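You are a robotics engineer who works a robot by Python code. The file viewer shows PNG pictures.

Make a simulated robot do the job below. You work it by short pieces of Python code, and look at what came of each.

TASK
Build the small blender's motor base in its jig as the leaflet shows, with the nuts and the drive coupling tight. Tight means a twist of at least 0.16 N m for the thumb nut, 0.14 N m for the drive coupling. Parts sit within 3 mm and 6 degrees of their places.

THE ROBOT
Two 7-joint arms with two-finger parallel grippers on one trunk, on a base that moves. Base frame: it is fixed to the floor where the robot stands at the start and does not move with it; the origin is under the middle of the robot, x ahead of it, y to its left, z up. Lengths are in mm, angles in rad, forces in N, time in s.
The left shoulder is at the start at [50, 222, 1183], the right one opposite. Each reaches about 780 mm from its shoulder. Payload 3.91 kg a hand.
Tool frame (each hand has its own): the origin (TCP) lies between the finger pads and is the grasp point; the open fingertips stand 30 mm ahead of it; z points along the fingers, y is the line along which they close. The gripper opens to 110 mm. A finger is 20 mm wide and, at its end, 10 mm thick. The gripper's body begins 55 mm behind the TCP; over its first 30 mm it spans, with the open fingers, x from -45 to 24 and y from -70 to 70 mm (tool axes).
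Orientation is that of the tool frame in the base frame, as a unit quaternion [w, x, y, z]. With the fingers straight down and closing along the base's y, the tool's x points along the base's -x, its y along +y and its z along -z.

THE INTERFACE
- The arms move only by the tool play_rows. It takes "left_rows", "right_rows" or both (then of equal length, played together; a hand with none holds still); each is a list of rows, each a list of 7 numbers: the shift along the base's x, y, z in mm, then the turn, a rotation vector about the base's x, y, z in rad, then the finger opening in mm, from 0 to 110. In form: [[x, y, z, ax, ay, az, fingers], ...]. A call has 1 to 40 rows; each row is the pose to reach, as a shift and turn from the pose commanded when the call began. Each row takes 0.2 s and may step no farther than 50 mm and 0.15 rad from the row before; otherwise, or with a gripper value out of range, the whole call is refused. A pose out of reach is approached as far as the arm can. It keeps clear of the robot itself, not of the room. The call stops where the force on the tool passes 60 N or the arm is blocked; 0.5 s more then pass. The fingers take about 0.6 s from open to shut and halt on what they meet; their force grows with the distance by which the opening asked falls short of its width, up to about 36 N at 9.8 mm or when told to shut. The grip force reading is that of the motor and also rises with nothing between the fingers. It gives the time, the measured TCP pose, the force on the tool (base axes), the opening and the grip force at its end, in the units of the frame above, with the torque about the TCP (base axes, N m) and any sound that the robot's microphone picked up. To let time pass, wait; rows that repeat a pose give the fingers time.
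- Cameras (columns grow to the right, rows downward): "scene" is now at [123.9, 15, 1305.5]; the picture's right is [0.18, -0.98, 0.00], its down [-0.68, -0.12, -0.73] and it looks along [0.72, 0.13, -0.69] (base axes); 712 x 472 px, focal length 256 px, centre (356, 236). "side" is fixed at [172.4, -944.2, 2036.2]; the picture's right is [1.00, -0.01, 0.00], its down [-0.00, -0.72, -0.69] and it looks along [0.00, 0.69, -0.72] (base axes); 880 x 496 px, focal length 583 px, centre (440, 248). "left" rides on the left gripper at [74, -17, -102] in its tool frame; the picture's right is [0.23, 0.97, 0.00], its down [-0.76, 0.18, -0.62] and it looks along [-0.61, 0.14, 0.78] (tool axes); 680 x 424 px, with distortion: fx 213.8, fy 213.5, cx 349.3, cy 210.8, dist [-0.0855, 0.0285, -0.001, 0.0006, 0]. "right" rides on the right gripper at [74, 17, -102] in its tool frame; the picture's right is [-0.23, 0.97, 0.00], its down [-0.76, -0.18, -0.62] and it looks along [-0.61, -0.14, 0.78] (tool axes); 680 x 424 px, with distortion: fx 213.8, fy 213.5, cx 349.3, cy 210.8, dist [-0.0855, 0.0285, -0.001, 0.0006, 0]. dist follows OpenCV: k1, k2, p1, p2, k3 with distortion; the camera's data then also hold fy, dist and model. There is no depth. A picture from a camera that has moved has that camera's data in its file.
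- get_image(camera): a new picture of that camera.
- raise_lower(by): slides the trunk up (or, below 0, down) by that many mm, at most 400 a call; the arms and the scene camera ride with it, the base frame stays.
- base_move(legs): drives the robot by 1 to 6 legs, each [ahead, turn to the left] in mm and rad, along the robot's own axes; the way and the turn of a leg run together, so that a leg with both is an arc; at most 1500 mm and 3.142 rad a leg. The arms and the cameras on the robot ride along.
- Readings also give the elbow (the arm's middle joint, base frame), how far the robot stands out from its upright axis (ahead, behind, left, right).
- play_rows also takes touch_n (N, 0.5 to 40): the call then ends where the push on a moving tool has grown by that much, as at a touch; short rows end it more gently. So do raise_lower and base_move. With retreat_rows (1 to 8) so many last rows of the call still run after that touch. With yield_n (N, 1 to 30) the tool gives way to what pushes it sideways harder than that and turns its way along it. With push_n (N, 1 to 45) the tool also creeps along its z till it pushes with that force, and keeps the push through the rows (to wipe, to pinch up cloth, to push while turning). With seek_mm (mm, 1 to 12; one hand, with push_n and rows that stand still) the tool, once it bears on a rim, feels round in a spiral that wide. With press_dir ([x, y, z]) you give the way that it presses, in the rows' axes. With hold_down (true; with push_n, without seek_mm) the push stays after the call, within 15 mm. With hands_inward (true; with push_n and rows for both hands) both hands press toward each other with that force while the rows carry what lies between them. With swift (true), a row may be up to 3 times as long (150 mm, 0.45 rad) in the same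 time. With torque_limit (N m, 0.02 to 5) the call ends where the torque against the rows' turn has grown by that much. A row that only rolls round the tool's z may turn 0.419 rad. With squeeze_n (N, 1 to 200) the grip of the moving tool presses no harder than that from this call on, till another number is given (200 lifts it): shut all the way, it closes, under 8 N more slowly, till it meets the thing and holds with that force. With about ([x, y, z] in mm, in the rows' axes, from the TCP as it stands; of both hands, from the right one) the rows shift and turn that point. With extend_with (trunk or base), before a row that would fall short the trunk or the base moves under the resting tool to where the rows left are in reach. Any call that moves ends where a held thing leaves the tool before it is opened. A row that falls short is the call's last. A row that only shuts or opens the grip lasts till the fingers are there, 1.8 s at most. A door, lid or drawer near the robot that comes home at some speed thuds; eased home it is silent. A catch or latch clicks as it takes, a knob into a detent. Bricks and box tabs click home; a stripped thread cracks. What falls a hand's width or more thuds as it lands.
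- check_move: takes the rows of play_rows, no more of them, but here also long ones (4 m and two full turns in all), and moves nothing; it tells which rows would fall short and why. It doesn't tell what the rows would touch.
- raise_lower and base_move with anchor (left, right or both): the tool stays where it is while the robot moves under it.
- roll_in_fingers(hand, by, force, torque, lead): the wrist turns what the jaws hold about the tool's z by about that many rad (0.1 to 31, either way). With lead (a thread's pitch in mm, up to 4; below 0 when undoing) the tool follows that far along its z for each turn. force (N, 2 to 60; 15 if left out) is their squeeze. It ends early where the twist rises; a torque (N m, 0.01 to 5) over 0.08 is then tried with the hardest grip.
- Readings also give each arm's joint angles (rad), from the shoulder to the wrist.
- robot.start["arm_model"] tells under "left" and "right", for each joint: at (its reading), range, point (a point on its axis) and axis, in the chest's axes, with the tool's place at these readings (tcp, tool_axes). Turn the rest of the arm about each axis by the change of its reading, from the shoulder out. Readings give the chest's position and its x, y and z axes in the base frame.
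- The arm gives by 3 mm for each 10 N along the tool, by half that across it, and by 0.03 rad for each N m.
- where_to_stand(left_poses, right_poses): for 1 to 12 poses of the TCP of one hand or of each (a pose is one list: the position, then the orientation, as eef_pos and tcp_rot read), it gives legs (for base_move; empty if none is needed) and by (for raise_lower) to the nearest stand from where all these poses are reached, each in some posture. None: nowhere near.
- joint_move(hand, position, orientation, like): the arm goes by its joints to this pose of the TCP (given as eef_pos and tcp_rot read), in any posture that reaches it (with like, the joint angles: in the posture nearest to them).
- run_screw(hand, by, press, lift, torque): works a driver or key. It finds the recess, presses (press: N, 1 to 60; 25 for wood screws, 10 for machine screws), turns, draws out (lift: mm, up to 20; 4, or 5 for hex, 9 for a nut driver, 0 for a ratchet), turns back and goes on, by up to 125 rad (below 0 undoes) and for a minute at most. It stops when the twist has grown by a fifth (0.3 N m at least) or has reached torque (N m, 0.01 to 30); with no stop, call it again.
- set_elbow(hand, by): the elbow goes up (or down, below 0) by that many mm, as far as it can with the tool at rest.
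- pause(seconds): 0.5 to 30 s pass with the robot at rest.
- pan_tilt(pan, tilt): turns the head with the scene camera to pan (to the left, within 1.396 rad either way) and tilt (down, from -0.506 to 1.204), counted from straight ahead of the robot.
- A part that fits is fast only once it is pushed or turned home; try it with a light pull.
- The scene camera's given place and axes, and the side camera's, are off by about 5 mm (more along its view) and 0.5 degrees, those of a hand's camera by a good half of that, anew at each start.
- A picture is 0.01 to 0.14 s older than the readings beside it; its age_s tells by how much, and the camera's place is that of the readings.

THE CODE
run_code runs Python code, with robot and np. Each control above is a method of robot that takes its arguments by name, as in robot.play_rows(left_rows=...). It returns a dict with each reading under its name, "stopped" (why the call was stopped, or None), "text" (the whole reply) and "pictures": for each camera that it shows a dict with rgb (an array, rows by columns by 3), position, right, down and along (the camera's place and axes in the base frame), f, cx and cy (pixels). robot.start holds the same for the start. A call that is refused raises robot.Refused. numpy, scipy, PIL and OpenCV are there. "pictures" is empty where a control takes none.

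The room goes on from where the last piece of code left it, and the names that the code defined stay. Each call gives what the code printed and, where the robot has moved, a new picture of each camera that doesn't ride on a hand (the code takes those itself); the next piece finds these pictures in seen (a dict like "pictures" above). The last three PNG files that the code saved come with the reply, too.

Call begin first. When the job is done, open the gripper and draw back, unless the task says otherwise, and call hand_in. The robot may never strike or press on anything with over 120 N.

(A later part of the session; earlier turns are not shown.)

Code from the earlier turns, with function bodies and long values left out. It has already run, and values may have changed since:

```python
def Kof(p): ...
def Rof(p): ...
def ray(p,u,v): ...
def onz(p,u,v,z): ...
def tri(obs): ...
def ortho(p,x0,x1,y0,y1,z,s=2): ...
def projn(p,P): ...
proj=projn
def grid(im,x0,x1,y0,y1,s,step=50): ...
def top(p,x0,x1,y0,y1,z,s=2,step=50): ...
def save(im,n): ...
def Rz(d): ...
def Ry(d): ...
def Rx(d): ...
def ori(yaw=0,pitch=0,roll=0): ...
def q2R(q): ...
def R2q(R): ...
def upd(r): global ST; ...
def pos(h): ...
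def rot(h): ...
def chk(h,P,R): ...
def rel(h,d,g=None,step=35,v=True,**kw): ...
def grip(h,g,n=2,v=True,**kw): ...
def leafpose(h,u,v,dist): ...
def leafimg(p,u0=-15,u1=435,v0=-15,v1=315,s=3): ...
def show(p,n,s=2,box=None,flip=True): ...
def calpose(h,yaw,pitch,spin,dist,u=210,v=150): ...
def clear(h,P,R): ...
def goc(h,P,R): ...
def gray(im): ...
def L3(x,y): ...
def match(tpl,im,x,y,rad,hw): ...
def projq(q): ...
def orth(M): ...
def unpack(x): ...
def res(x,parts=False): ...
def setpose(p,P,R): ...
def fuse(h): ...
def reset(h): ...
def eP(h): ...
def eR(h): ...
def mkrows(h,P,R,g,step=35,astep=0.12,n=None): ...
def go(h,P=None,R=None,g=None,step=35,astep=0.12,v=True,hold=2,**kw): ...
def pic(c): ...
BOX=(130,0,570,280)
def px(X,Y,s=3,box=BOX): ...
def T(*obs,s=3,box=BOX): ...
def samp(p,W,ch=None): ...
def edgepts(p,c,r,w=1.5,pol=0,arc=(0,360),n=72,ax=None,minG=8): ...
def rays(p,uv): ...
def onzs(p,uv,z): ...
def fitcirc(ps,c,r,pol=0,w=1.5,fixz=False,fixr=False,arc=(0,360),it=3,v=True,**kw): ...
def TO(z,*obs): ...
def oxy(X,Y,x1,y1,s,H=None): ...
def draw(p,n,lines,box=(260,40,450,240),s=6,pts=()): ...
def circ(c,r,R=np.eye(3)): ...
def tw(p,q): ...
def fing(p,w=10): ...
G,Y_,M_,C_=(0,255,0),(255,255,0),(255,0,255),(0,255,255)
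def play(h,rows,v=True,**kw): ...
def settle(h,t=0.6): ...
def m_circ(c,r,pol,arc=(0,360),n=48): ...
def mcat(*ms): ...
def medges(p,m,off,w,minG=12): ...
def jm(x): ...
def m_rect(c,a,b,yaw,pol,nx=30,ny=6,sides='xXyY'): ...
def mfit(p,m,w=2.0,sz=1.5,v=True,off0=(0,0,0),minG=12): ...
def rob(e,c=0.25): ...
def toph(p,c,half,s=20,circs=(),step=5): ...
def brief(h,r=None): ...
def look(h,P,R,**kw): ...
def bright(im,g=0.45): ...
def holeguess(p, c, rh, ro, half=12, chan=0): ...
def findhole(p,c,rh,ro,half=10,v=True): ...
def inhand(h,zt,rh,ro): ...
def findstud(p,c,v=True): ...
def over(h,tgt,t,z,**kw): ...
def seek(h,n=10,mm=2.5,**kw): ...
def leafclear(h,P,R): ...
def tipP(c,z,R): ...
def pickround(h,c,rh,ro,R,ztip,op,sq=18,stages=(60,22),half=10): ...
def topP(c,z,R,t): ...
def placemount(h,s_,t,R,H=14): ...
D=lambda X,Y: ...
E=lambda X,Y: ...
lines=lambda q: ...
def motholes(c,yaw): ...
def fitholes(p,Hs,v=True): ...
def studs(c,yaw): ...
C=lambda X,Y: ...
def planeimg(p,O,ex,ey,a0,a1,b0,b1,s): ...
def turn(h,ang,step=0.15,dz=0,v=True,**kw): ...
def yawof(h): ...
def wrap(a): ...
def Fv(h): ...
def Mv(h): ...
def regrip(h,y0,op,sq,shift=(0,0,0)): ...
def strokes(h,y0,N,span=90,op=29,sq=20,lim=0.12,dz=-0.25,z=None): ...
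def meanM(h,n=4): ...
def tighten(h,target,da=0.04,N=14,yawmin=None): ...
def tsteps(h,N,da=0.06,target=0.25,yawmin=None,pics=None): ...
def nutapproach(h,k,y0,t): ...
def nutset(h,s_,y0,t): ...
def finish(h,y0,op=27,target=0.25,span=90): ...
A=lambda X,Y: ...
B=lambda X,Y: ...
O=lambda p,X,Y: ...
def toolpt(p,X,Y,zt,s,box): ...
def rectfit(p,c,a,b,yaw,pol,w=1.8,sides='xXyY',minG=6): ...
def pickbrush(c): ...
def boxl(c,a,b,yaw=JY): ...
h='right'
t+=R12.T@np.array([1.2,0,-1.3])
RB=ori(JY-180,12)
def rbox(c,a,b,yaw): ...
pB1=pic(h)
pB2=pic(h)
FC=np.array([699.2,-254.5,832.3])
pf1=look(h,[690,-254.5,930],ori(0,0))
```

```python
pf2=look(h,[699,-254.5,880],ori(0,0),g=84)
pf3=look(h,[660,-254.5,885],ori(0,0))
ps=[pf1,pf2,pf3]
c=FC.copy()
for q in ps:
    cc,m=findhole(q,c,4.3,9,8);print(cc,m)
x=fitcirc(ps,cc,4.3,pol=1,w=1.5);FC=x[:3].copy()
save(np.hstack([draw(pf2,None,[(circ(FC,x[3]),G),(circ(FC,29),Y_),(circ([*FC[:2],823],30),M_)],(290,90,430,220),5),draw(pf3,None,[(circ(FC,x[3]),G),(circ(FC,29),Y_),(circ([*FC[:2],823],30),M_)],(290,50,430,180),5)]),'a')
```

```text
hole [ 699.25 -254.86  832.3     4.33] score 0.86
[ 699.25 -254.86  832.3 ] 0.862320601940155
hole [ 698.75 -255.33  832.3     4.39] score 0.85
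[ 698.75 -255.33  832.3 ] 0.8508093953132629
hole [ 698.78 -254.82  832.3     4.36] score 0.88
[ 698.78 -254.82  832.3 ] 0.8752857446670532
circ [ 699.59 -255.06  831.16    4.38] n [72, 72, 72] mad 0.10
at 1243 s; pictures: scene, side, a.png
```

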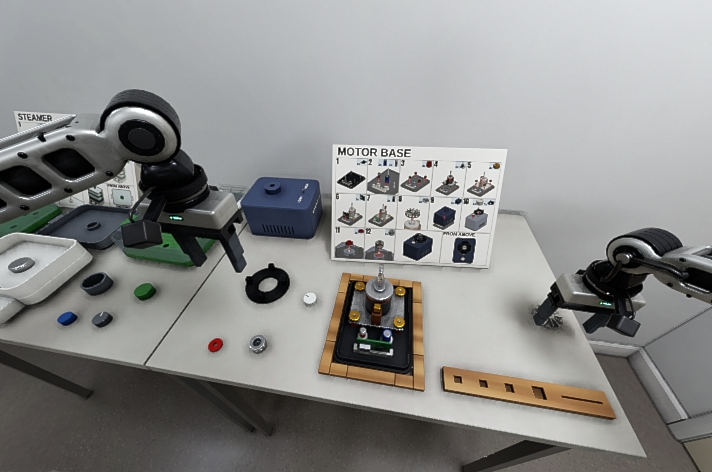

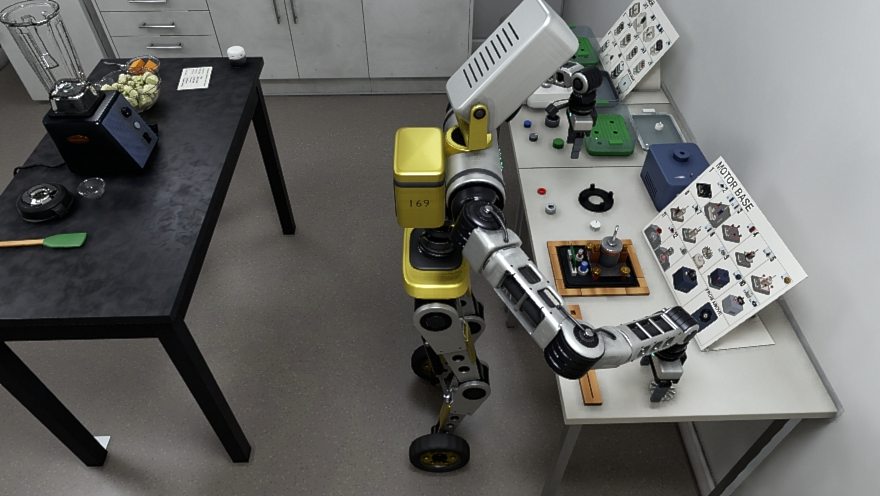

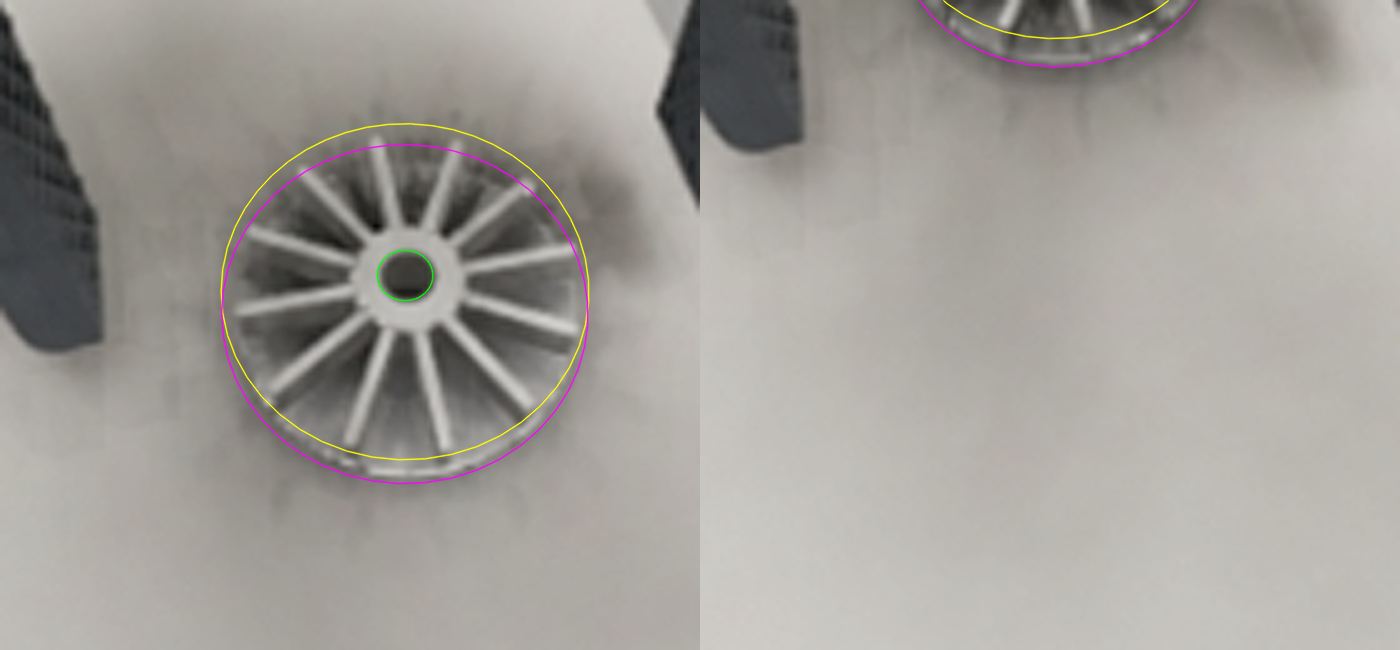

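```python
from scipy.ndimage import map_coordinates
def bladeang(p,c):
    g=p['rgb'].astype(float).mean(2);A=np.arange(0,360,1.);v=np.zeros(360)
    for r in np.arange(12,24,1.):
        W=np.c_[c[0]+r*np.cos(np.radians(A)),c[1]+r*np.sin(np.radians(A)),np.full(360,c[2])]
        uv=np.array(proj(p,W)).reshape(-1,2);v+=map_coordinates(g,[uv[:,1],uv[:,0]],order=1)
    z=(v*np.exp(1j*12*np.radians(A))).sum();return np.degrees(np.angle(z))/12
for q in ps: print(bladeang(q,findhole(q,FC,4.3,9,3,v=False)[0]))
```

```text
-1.5809056199873164
-1.4294504214101895
-1.589075141846503
at 1243 s; pictures: none, as the robot has not moved
```

```python
RF=ori(-1.5,0)
FC[2]=831.5
t,p=pickround(h,FC,4.35,9,RF,822.0,72,sq=25,stages=(40,18));brief(h)
W=tw(p,t)[0]
draw(p,'a',[(circ(W,4.35),G),(circ(W,27.3),Y_)],(270,60,440,200),6)
```

```text
hole [ 699.56 -254.62  831.5     4.38] score 0.86
hole [ 699.7  -255.51  831.5     4.43] score 0.84
hole [ 699.23 -254.43  831.5     4.43] score 0.84
before grip [0.09 1.3  0.34]
right t=1249 p [ 698.6 -256.1  853.1] ypr [-1.49 -0.23  0.11] F [ 0.6 -0.1 -0.2] M [ 0.   -0.01  0.  ] op 54.0 gf 21.8 
in hand [ 0.07  0.5  20.84] [ 0.1   0.55 20.84] 0.83 op 54.0
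right t=1251 p [ 700.3 -256.6  902.5] ypr [-1.49 -0.12  0.11] F [ 0.2 -0.4  0.1] M [-0.05  0.02 -0.04] op 54.0 gf 22.8
at 1251 s; pictures: scene, side, a.png
```

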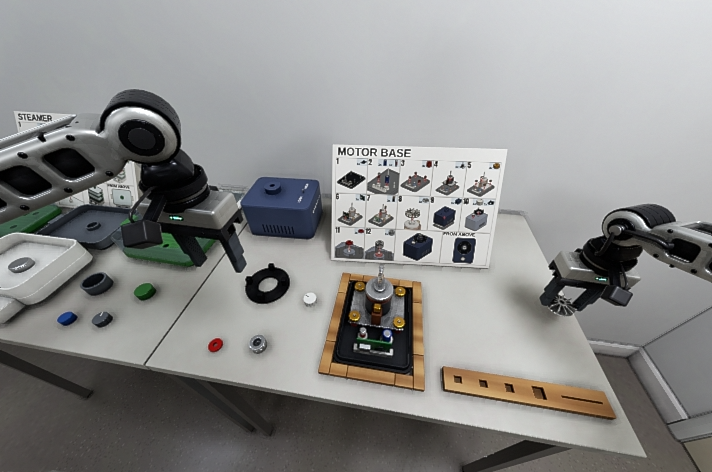

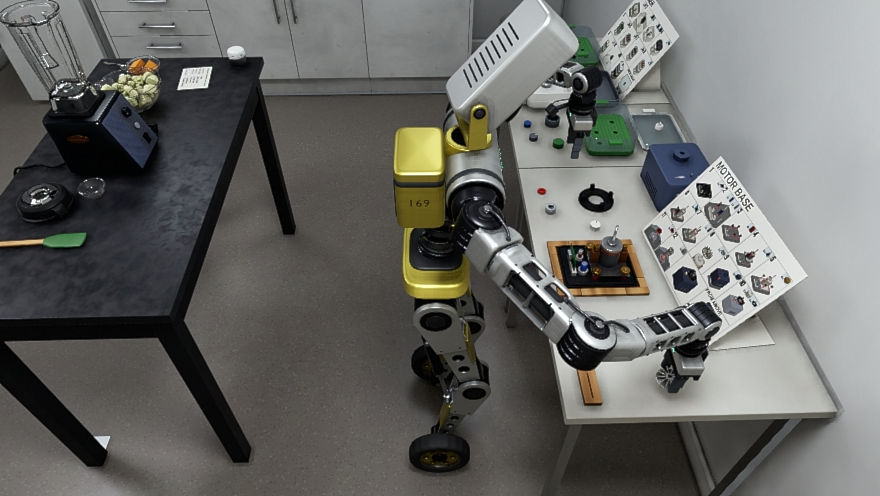

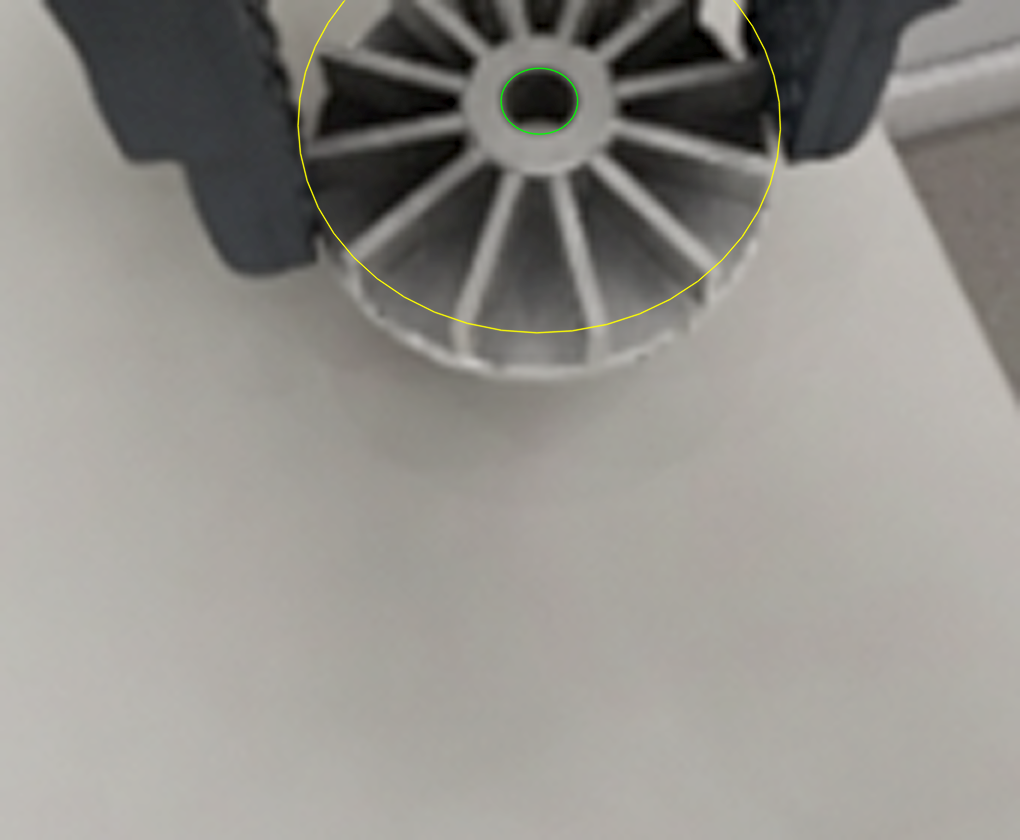

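```python
p=pic(h)
draw(p,'a',[(circ(W,4.35),G),(circ(W,27.3),Y_)],(290,15,430,135),8)
from PIL import Image
s=pic('scene');Image.fromarray(s['rgb'][270:335,530:600]).resize((840,780),Image.BICUBIC).save('b.png')
s=pic('side');Image.fromarray(s['rgb'][345:405,640:715]).resize((900,720),Image.BICUBIC).save('c.png')
```

```text
at 1251 s; pictures: a.png, b.png, c.png
```

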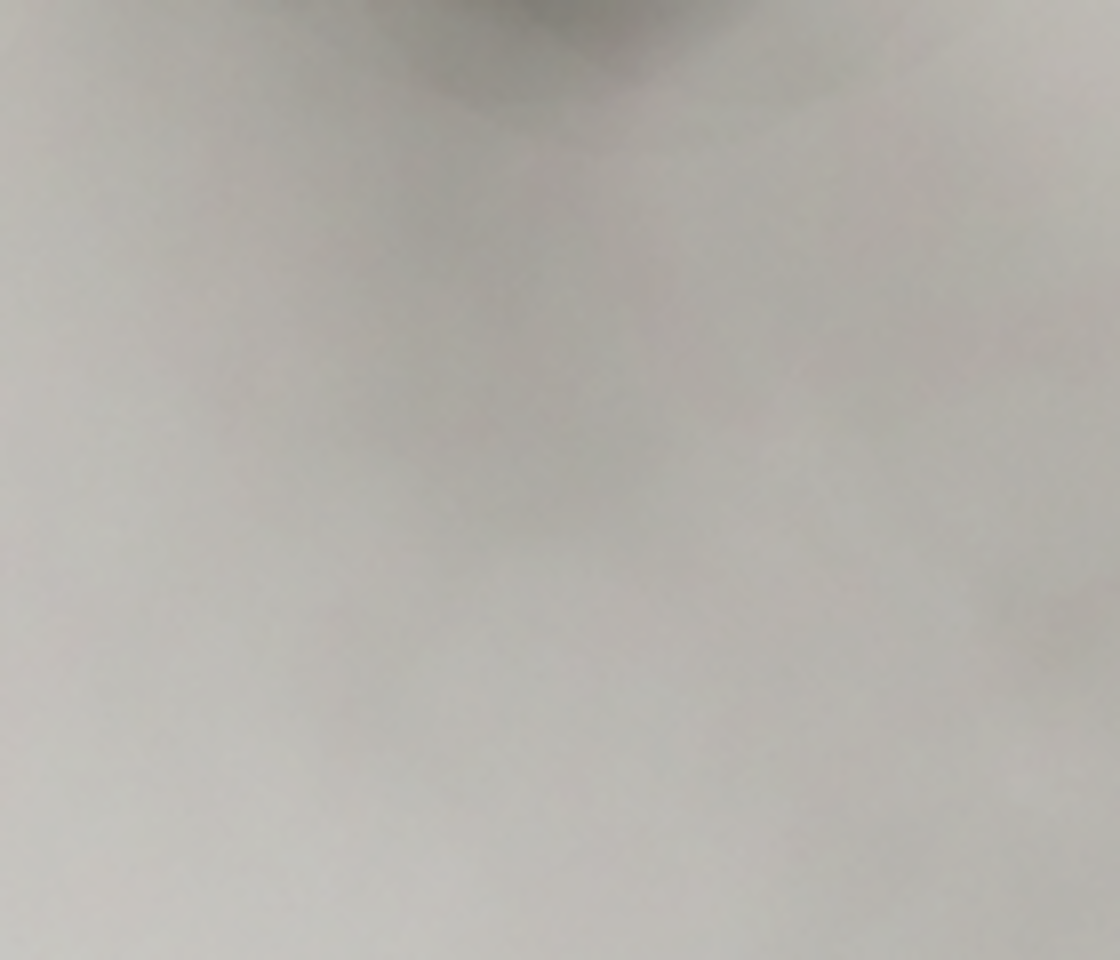

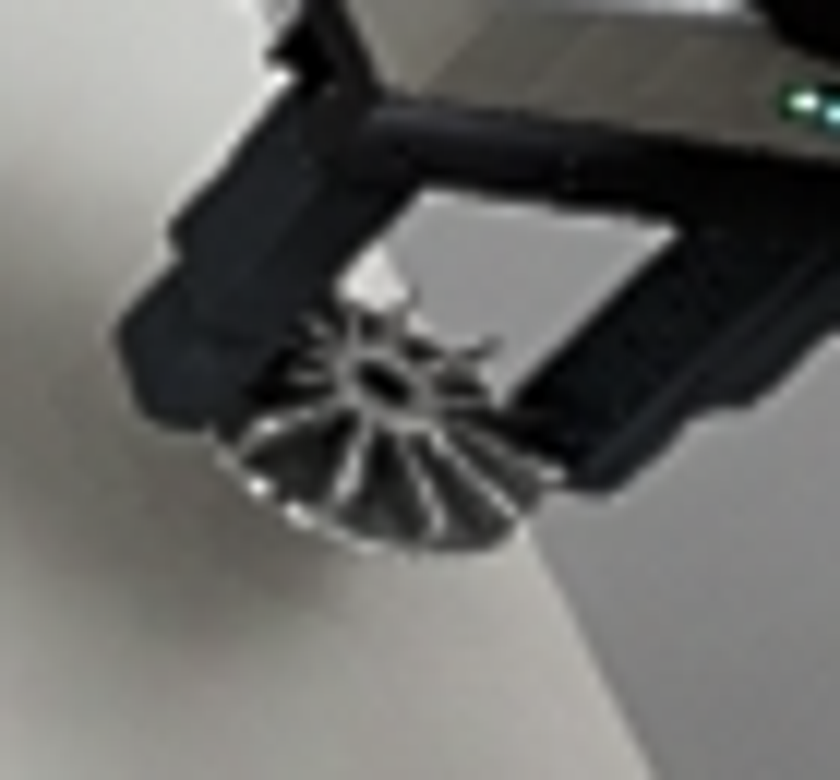

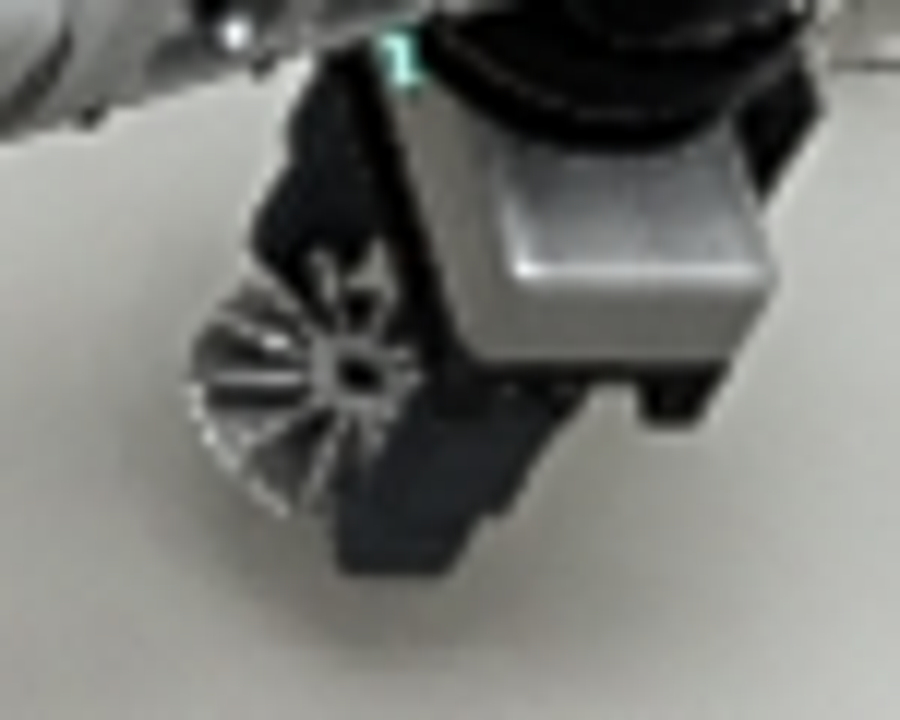

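```python
print(proj(p,W))
Image.fromarray(p['rgb']).resize((1360,848),Image.BICUBIC).save('a.png')
```

```text
[[349.6  182.73]]
at 1251 s; pictures: a.png
```

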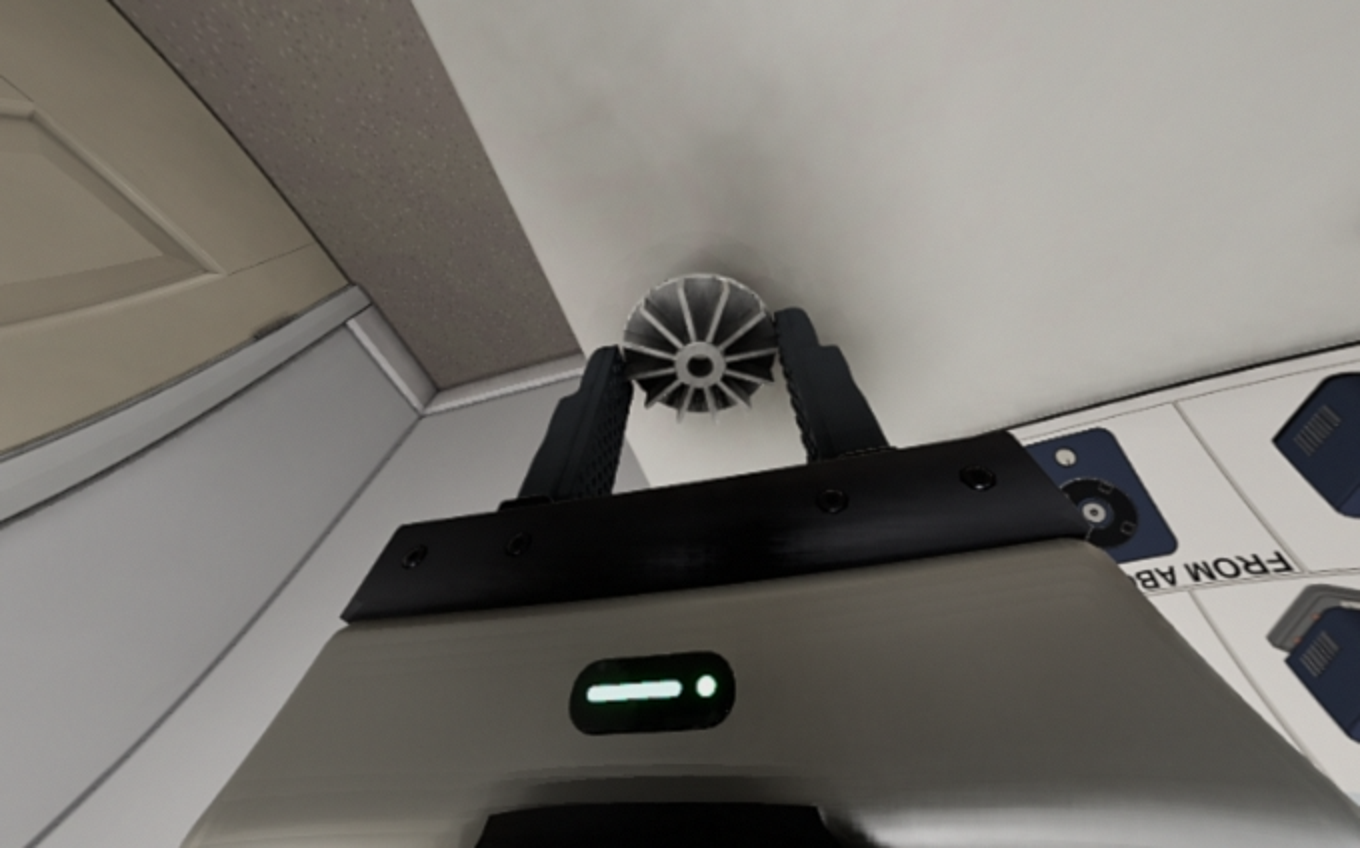

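```python
A=np.radians(np.arange(12)*30-1.5);tips=W+27.0*np.c_[np.cos(A),np.sin(A),0*A]
draw(p,'a',[(circ(W,4.35),G),(circ(W-[0,0,9],28),M_)],(295,120,405,225),9,pts=[(tips,Y_)])
```

```text
at 1251 s; pictures: a.png
```

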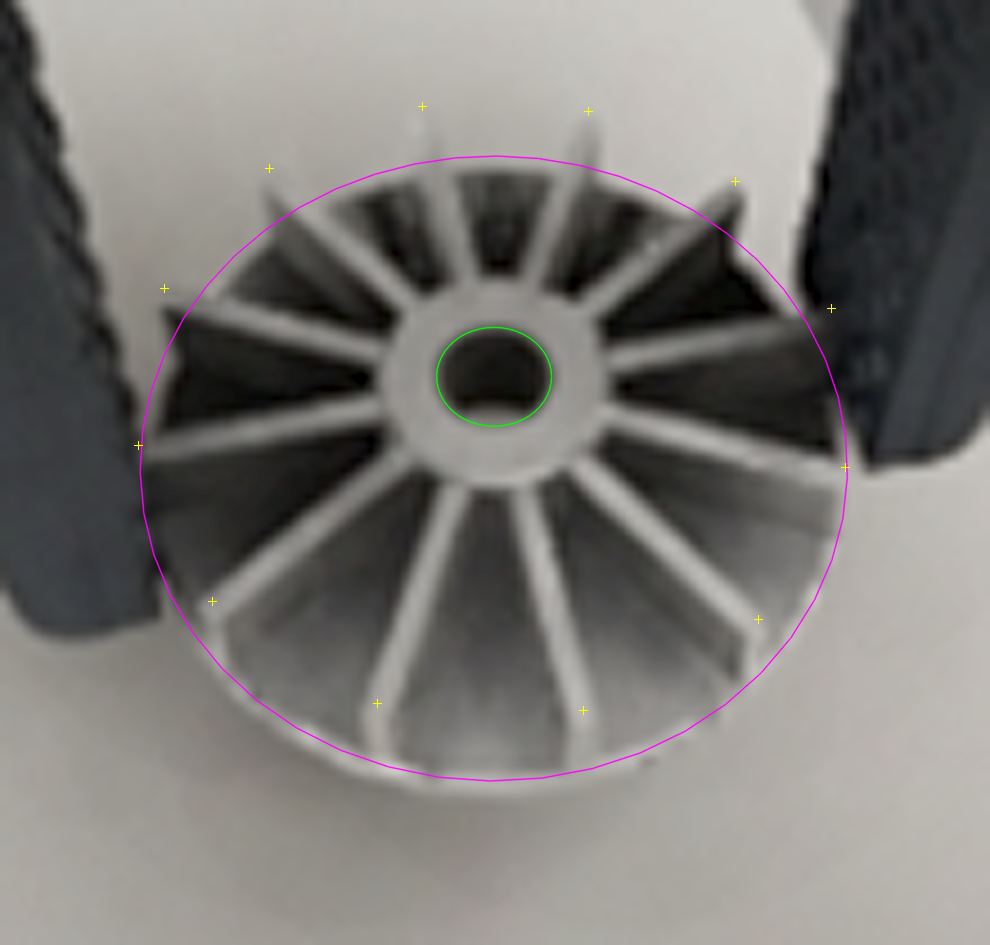

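```python
R0=ori(0,0)
go(h,[660,-230,1060],R0,v=False);go(h,[640,0,1060],R0,v=False)
SH=np.array([641.8,123.5,983])
s1=look(h,[675,123.5,1045],R0);brief(h)
s2=look(h,[650,170,1045],R0)
s3=look(h,[650,75,1045],R0)
def crop(p,c,hw=30,s=7,lines=(),pts=()):
    u,v=proj(p,c)[0];u=int(round(u));v=int(round(v));return draw(p,None,lines,(u-hw,v-hw,u+hw,v+hw),s,pts=pts)
save(np.hstack([crop(q,SH-[0,0,15],35,6,[(circ(SH,4),G),(circ([*SH[:2],923],11),Y_)]) for q in (s1,s2,s3)]),'a')
show(s1,'b',3,BOX)
```

```text
right t=1256 p [ 672.5  122.2 1045.3] ypr [ 0.34  0.23 -0.  ] F [-0.5  0.  -0.1] M [-0.01  0.    0.02] op 54.0 gf 21.9
at 1259 s; pictures: scene, side, a.png, b.png
```

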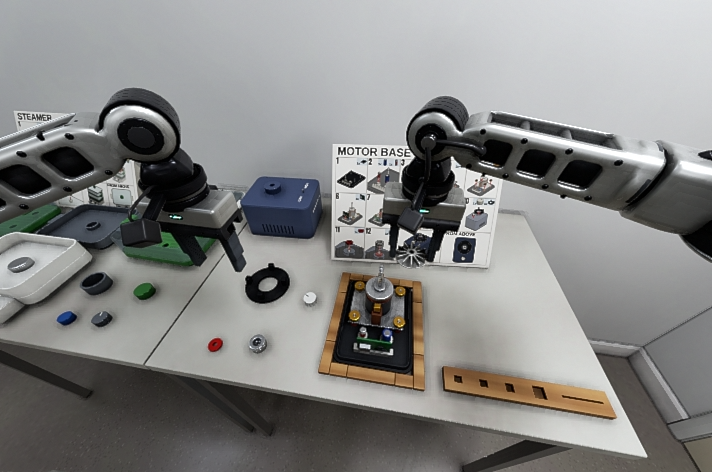

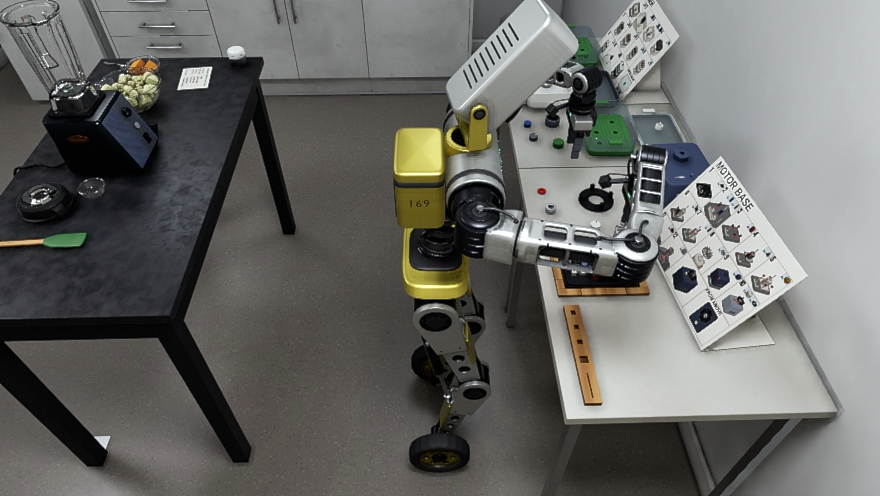

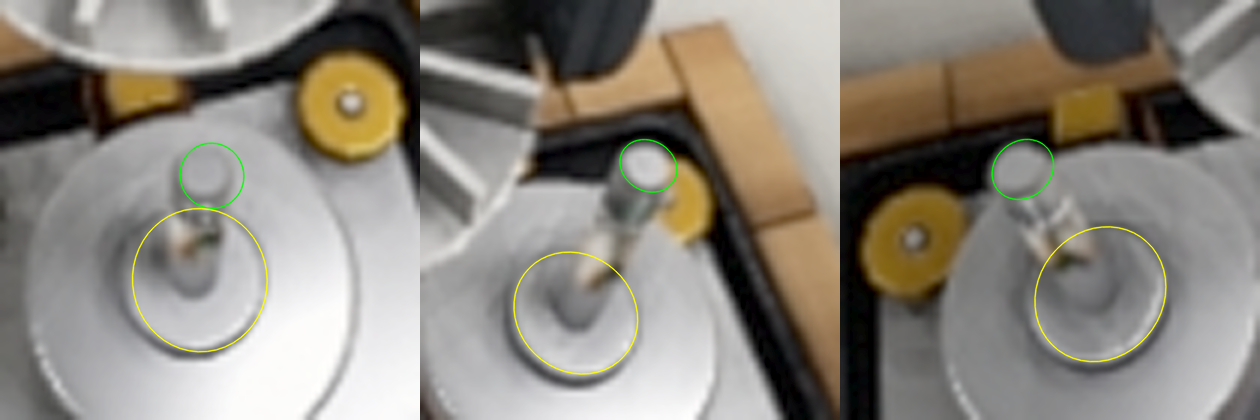

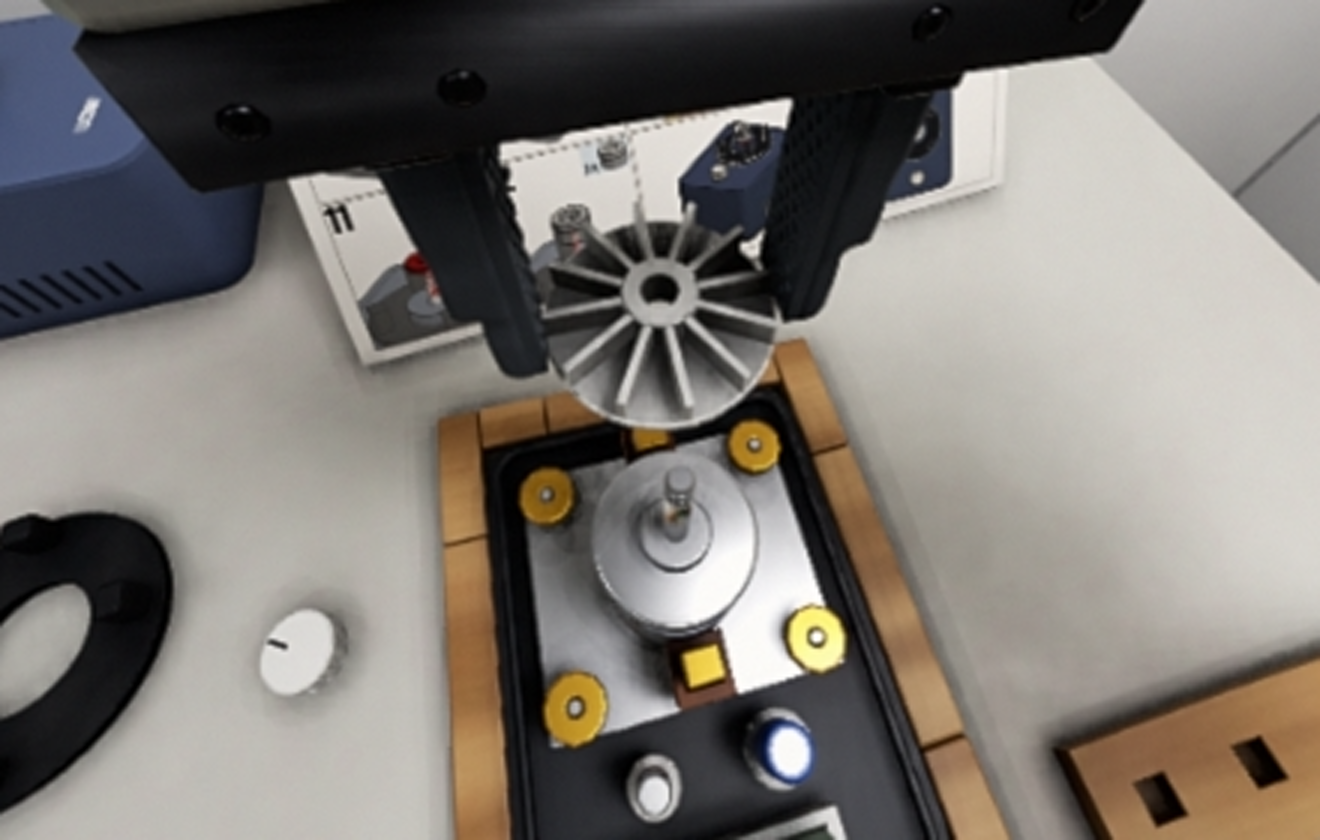

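```python
SH=np.array([642.0,124.1,983])
t=np.array([0.3,0.55,20.3])
go(h,topP(SH,1025,R0,t),R0,v=False)
p=look(h,topP(SH,1001,R0,t),R0,step=8);brief(h)
W=tw(p,t)[0];print(W)
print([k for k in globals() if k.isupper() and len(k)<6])
draw(p,'a',[(circ(W,4.35),G),(circ([*SH[:2],917],28),M_),(circ([*SH[:2],923],11),Y_)],(270,70,420,230),6)
```

```text
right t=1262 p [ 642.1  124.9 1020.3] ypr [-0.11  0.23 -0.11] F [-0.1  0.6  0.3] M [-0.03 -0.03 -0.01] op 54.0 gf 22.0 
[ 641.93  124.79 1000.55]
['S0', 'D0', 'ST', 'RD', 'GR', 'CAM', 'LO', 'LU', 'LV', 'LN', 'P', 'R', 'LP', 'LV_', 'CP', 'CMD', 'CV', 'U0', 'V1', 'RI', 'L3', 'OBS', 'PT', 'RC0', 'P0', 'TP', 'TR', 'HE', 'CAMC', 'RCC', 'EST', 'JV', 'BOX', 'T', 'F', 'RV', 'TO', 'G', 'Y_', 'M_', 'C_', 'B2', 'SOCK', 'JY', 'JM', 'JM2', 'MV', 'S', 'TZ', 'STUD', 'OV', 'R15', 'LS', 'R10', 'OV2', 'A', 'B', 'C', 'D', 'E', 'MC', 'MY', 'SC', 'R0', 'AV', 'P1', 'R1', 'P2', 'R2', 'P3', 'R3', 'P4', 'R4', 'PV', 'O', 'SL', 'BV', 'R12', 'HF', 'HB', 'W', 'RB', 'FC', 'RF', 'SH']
at 1262 s; pictures: scene, side, a.png
```

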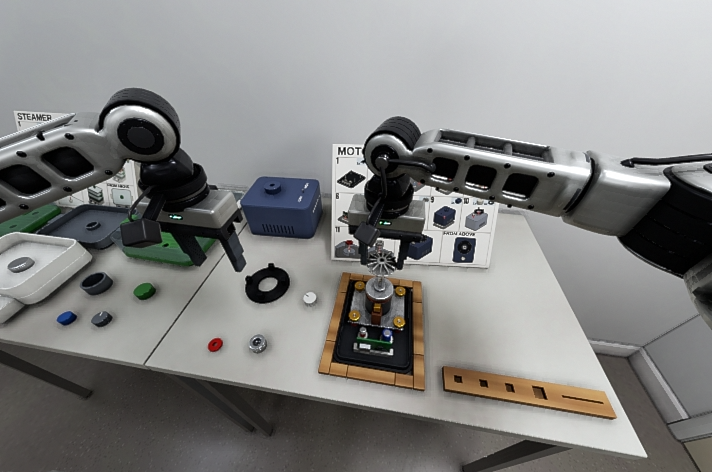

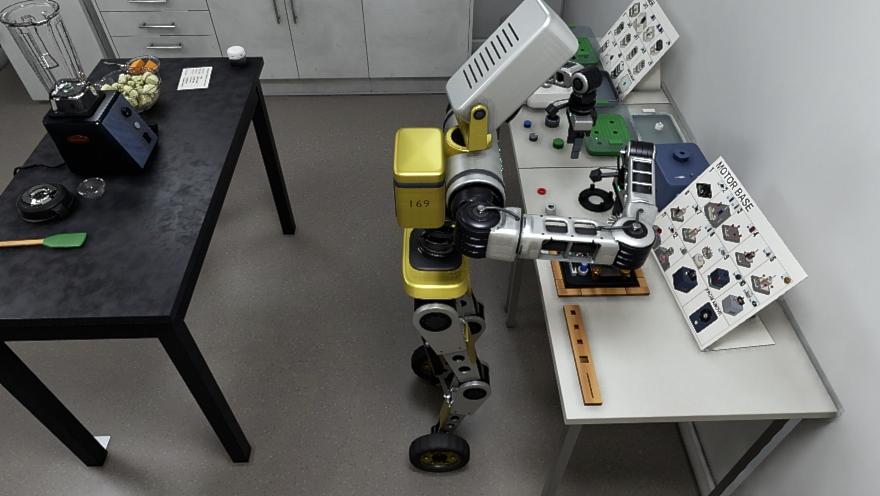

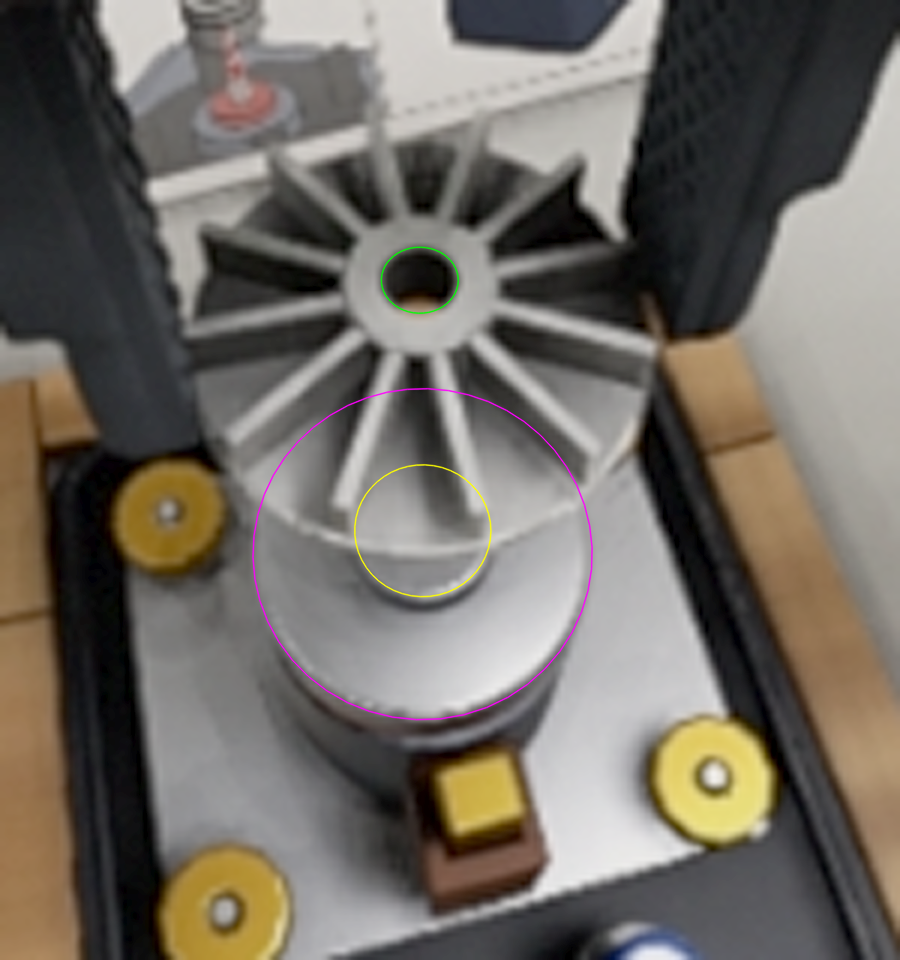

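```python
rel(h,[0,-0.4,-1],v=False)
rel(h,[0,0,-21],step=1.5,touch_n=3);print(eP(h)+eR(h)@t)
p=pic(h);draw(p,'a',[],(280,100,420,230),6)
```

```text
right t=1265 p [ 642.2  125.1 1005. ] ypr [-0.11  0.23 -0.11] F [ 0.3 -0.7 -0.8] M [-0.04  0.03 -0.03] op 54.0 gf 22.4 STOP stopped in row 13 (right hand): the force on the tool changed by as much as was asked; the commanded pose now lies on the row's line, as far
[641.98 125.61 984.7 ]
at 1265 s; pictures: scene, side, a.png
```

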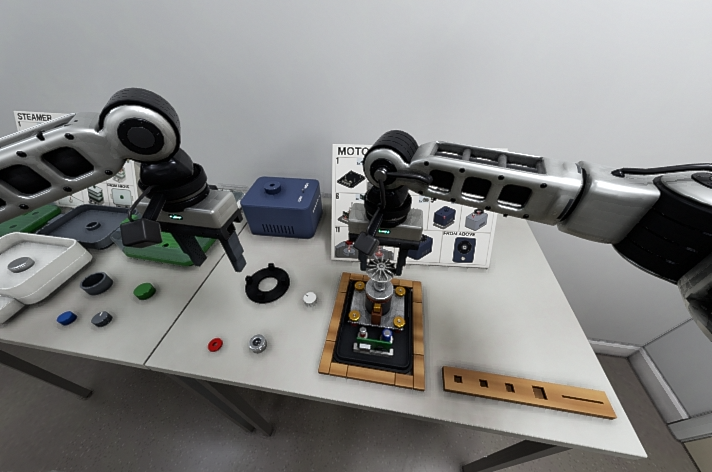

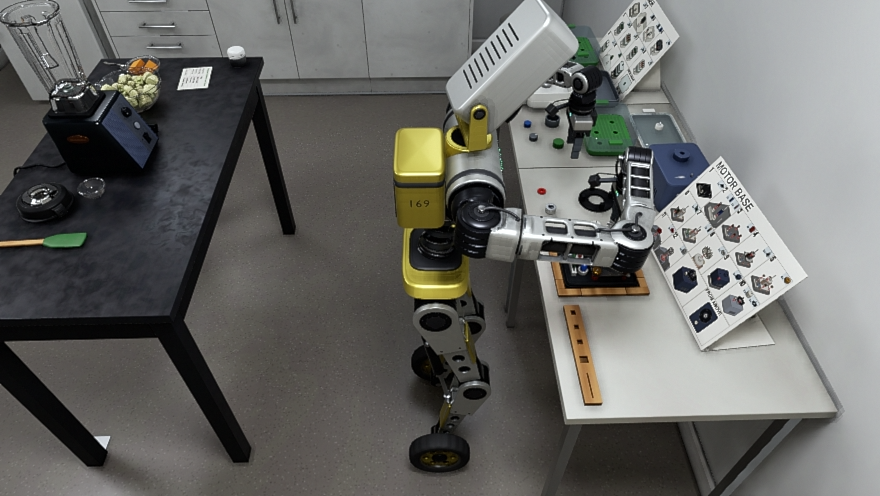

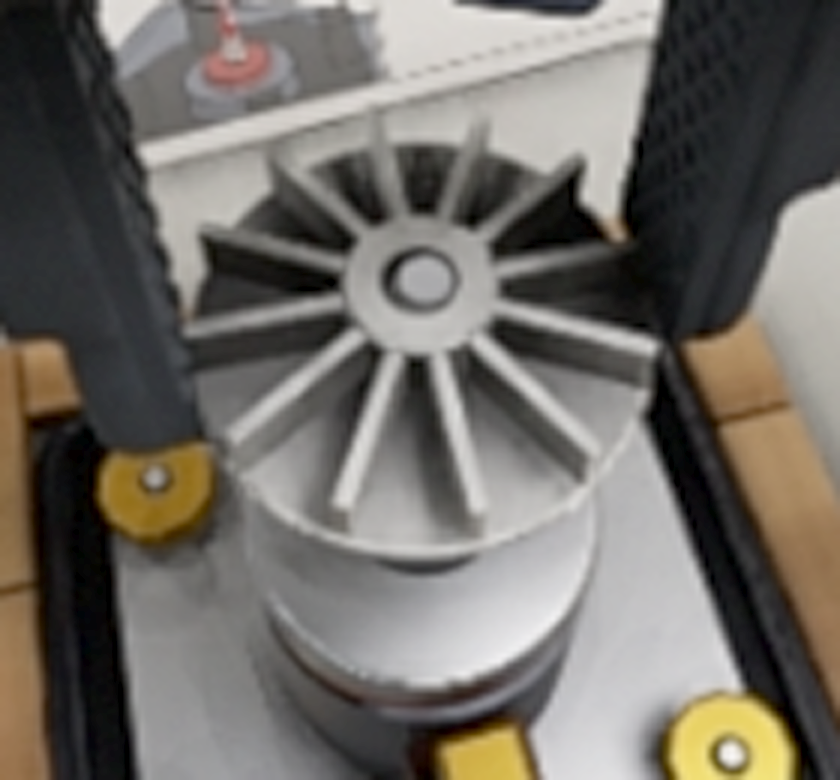

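```python
rel(h,[0,-0.6,0],v=False)
rel(h,[0,0,-40],step=2,touch_n=5);print(eP(h)+eR(h)@t)
p=pic(h);draw(p,'a',[],(280,100,420,260),6)
```

```text
right t=1270 p [641.7 124.2 963.9] ypr [-0.11  0.23 -0.11] F [ 0.2 -0.8  0. ] M [-0.02 -0.01 -0.01] op 54.0 gf 22.1 
[641.77 125.07 944.24]
at 1270 s; pictures: scene, side, a.png
```

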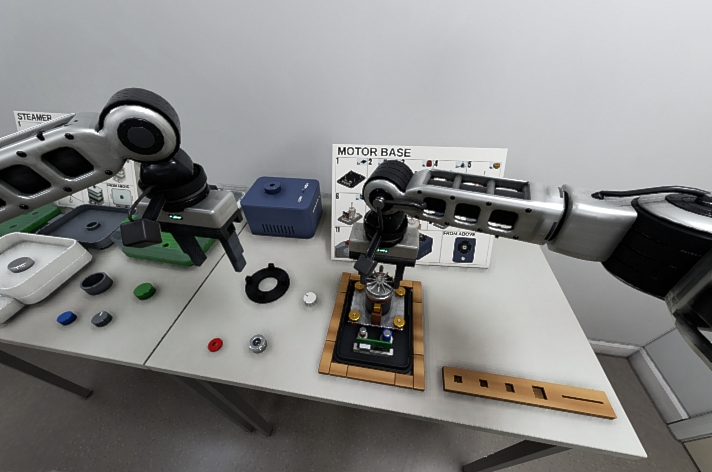

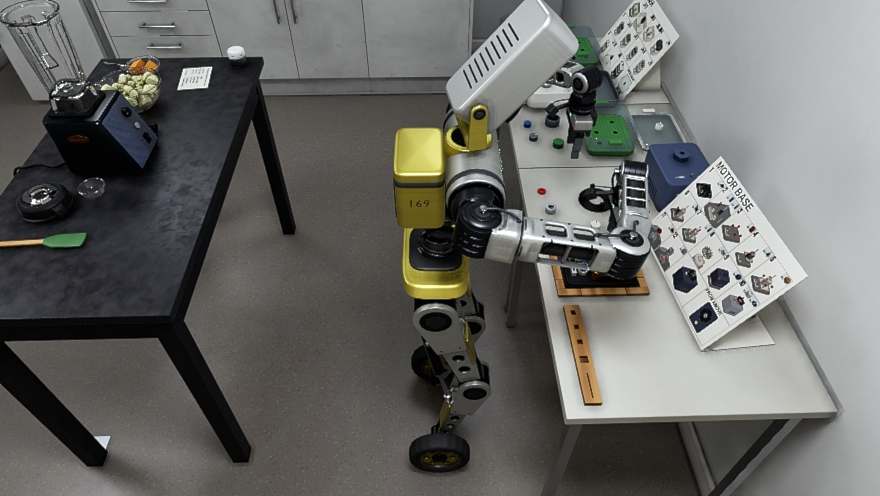

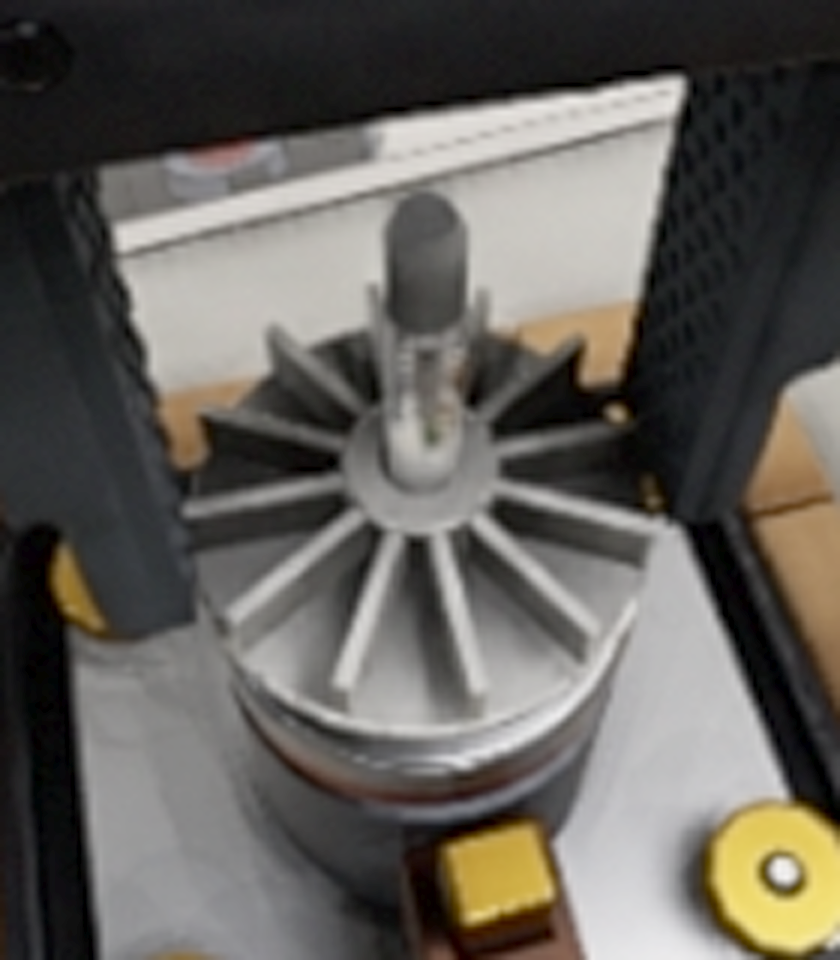

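```python
rel(h,[0,-0.3,-14],step=1.5,touch_n=4);print(eP(h)+eR(h)@t)
r=play(h,[[0,0,0,0,0,0,0]]*14,push_n=12,press_dir=[0,0,-1])
print(eP(h)+eR(h)@t)
p=pic(h);draw(p,'a',[],(280,100,420,260),6)
```

```text
right t=1272 p [641.2 124.3 959.2] ypr [-0.11  0.23 -0.11] F [-0.6 -0.1  0.1] M [0.   0.01 0.02] op 54.0 gf 22.3 STOP stopped in row 7 (right hand): the force on the tool changed by as much as was asked; the commanded pose now lies on the row's line, as far 
[640.98 124.81 938.9 ]
right t=1275 p [641.7 124.3 959.1] ypr [-0.11 -0.    0.11] F [-2.  -1.6 11.7] M [-0.03 -0.02 -0.02] op 54.0 gf 21.9 
[641.4  124.89 938.8 ]
at 1275 s; pictures: scene, side, a.png
```

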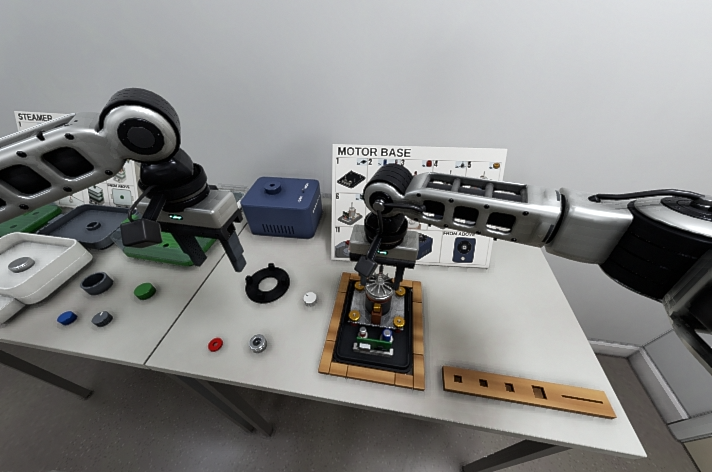

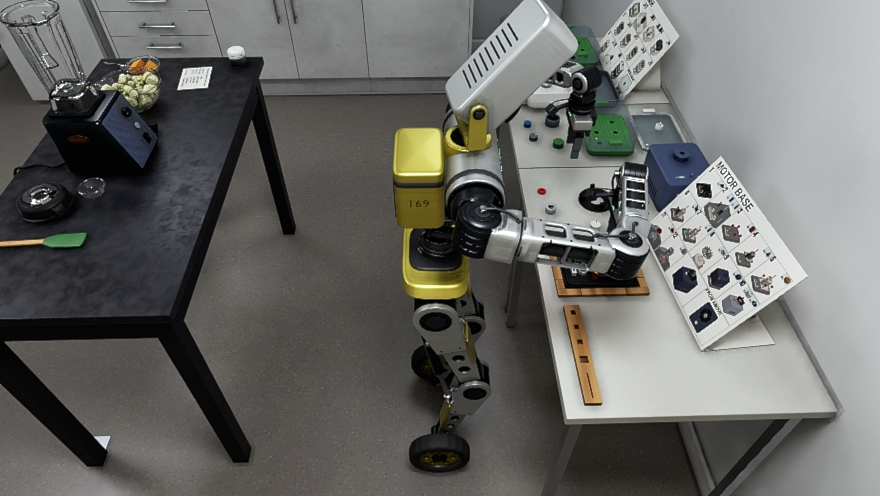

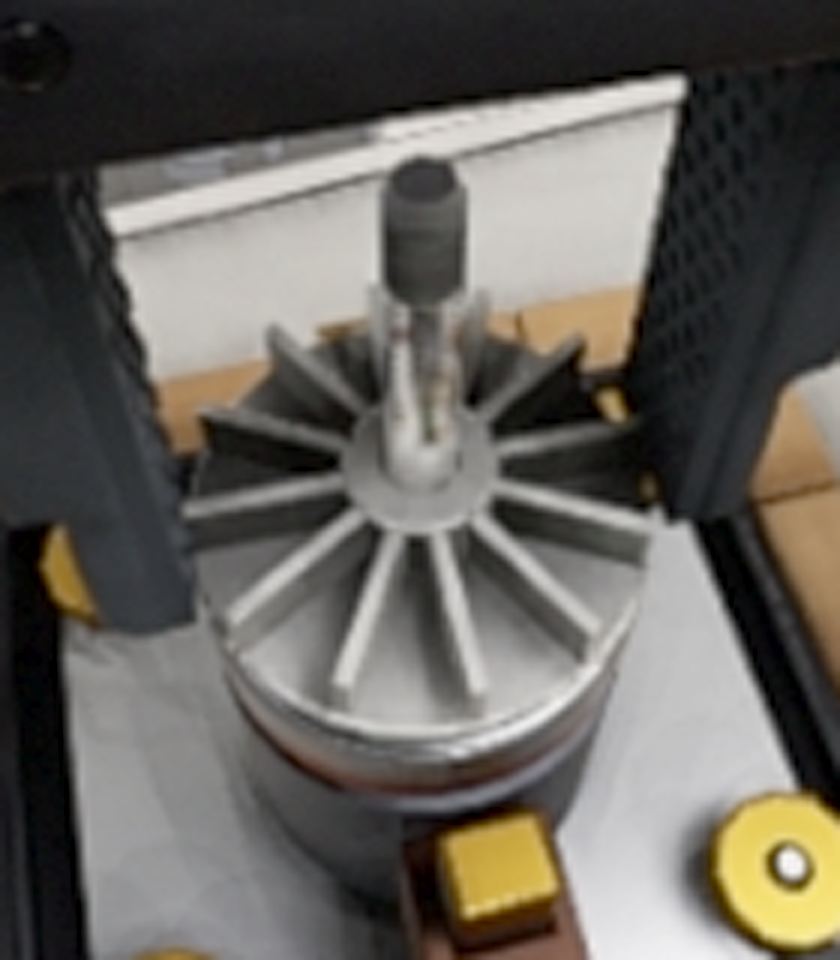

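```python
r=play(h,[[0,0,0,0,0,0,0]]*14,push_n=20,press_dir=[0,0,-1],squeeze_n=34)
print(eP(h)+eR(h)@t)
p=pic(h);draw(p,'a',[],(280,100,420,260),6)
```

```text
right t=1278 p [641.7 124.3 959.1] ypr [-0.    0.11  0.11] F [-1.7 -3.  19.9] M [-0.15  0.07 -0.03] op 53.5 gf 35.4 
[641.44 124.89 938.8 ]
at 1278 s; pictures: scene, side, a.png
```

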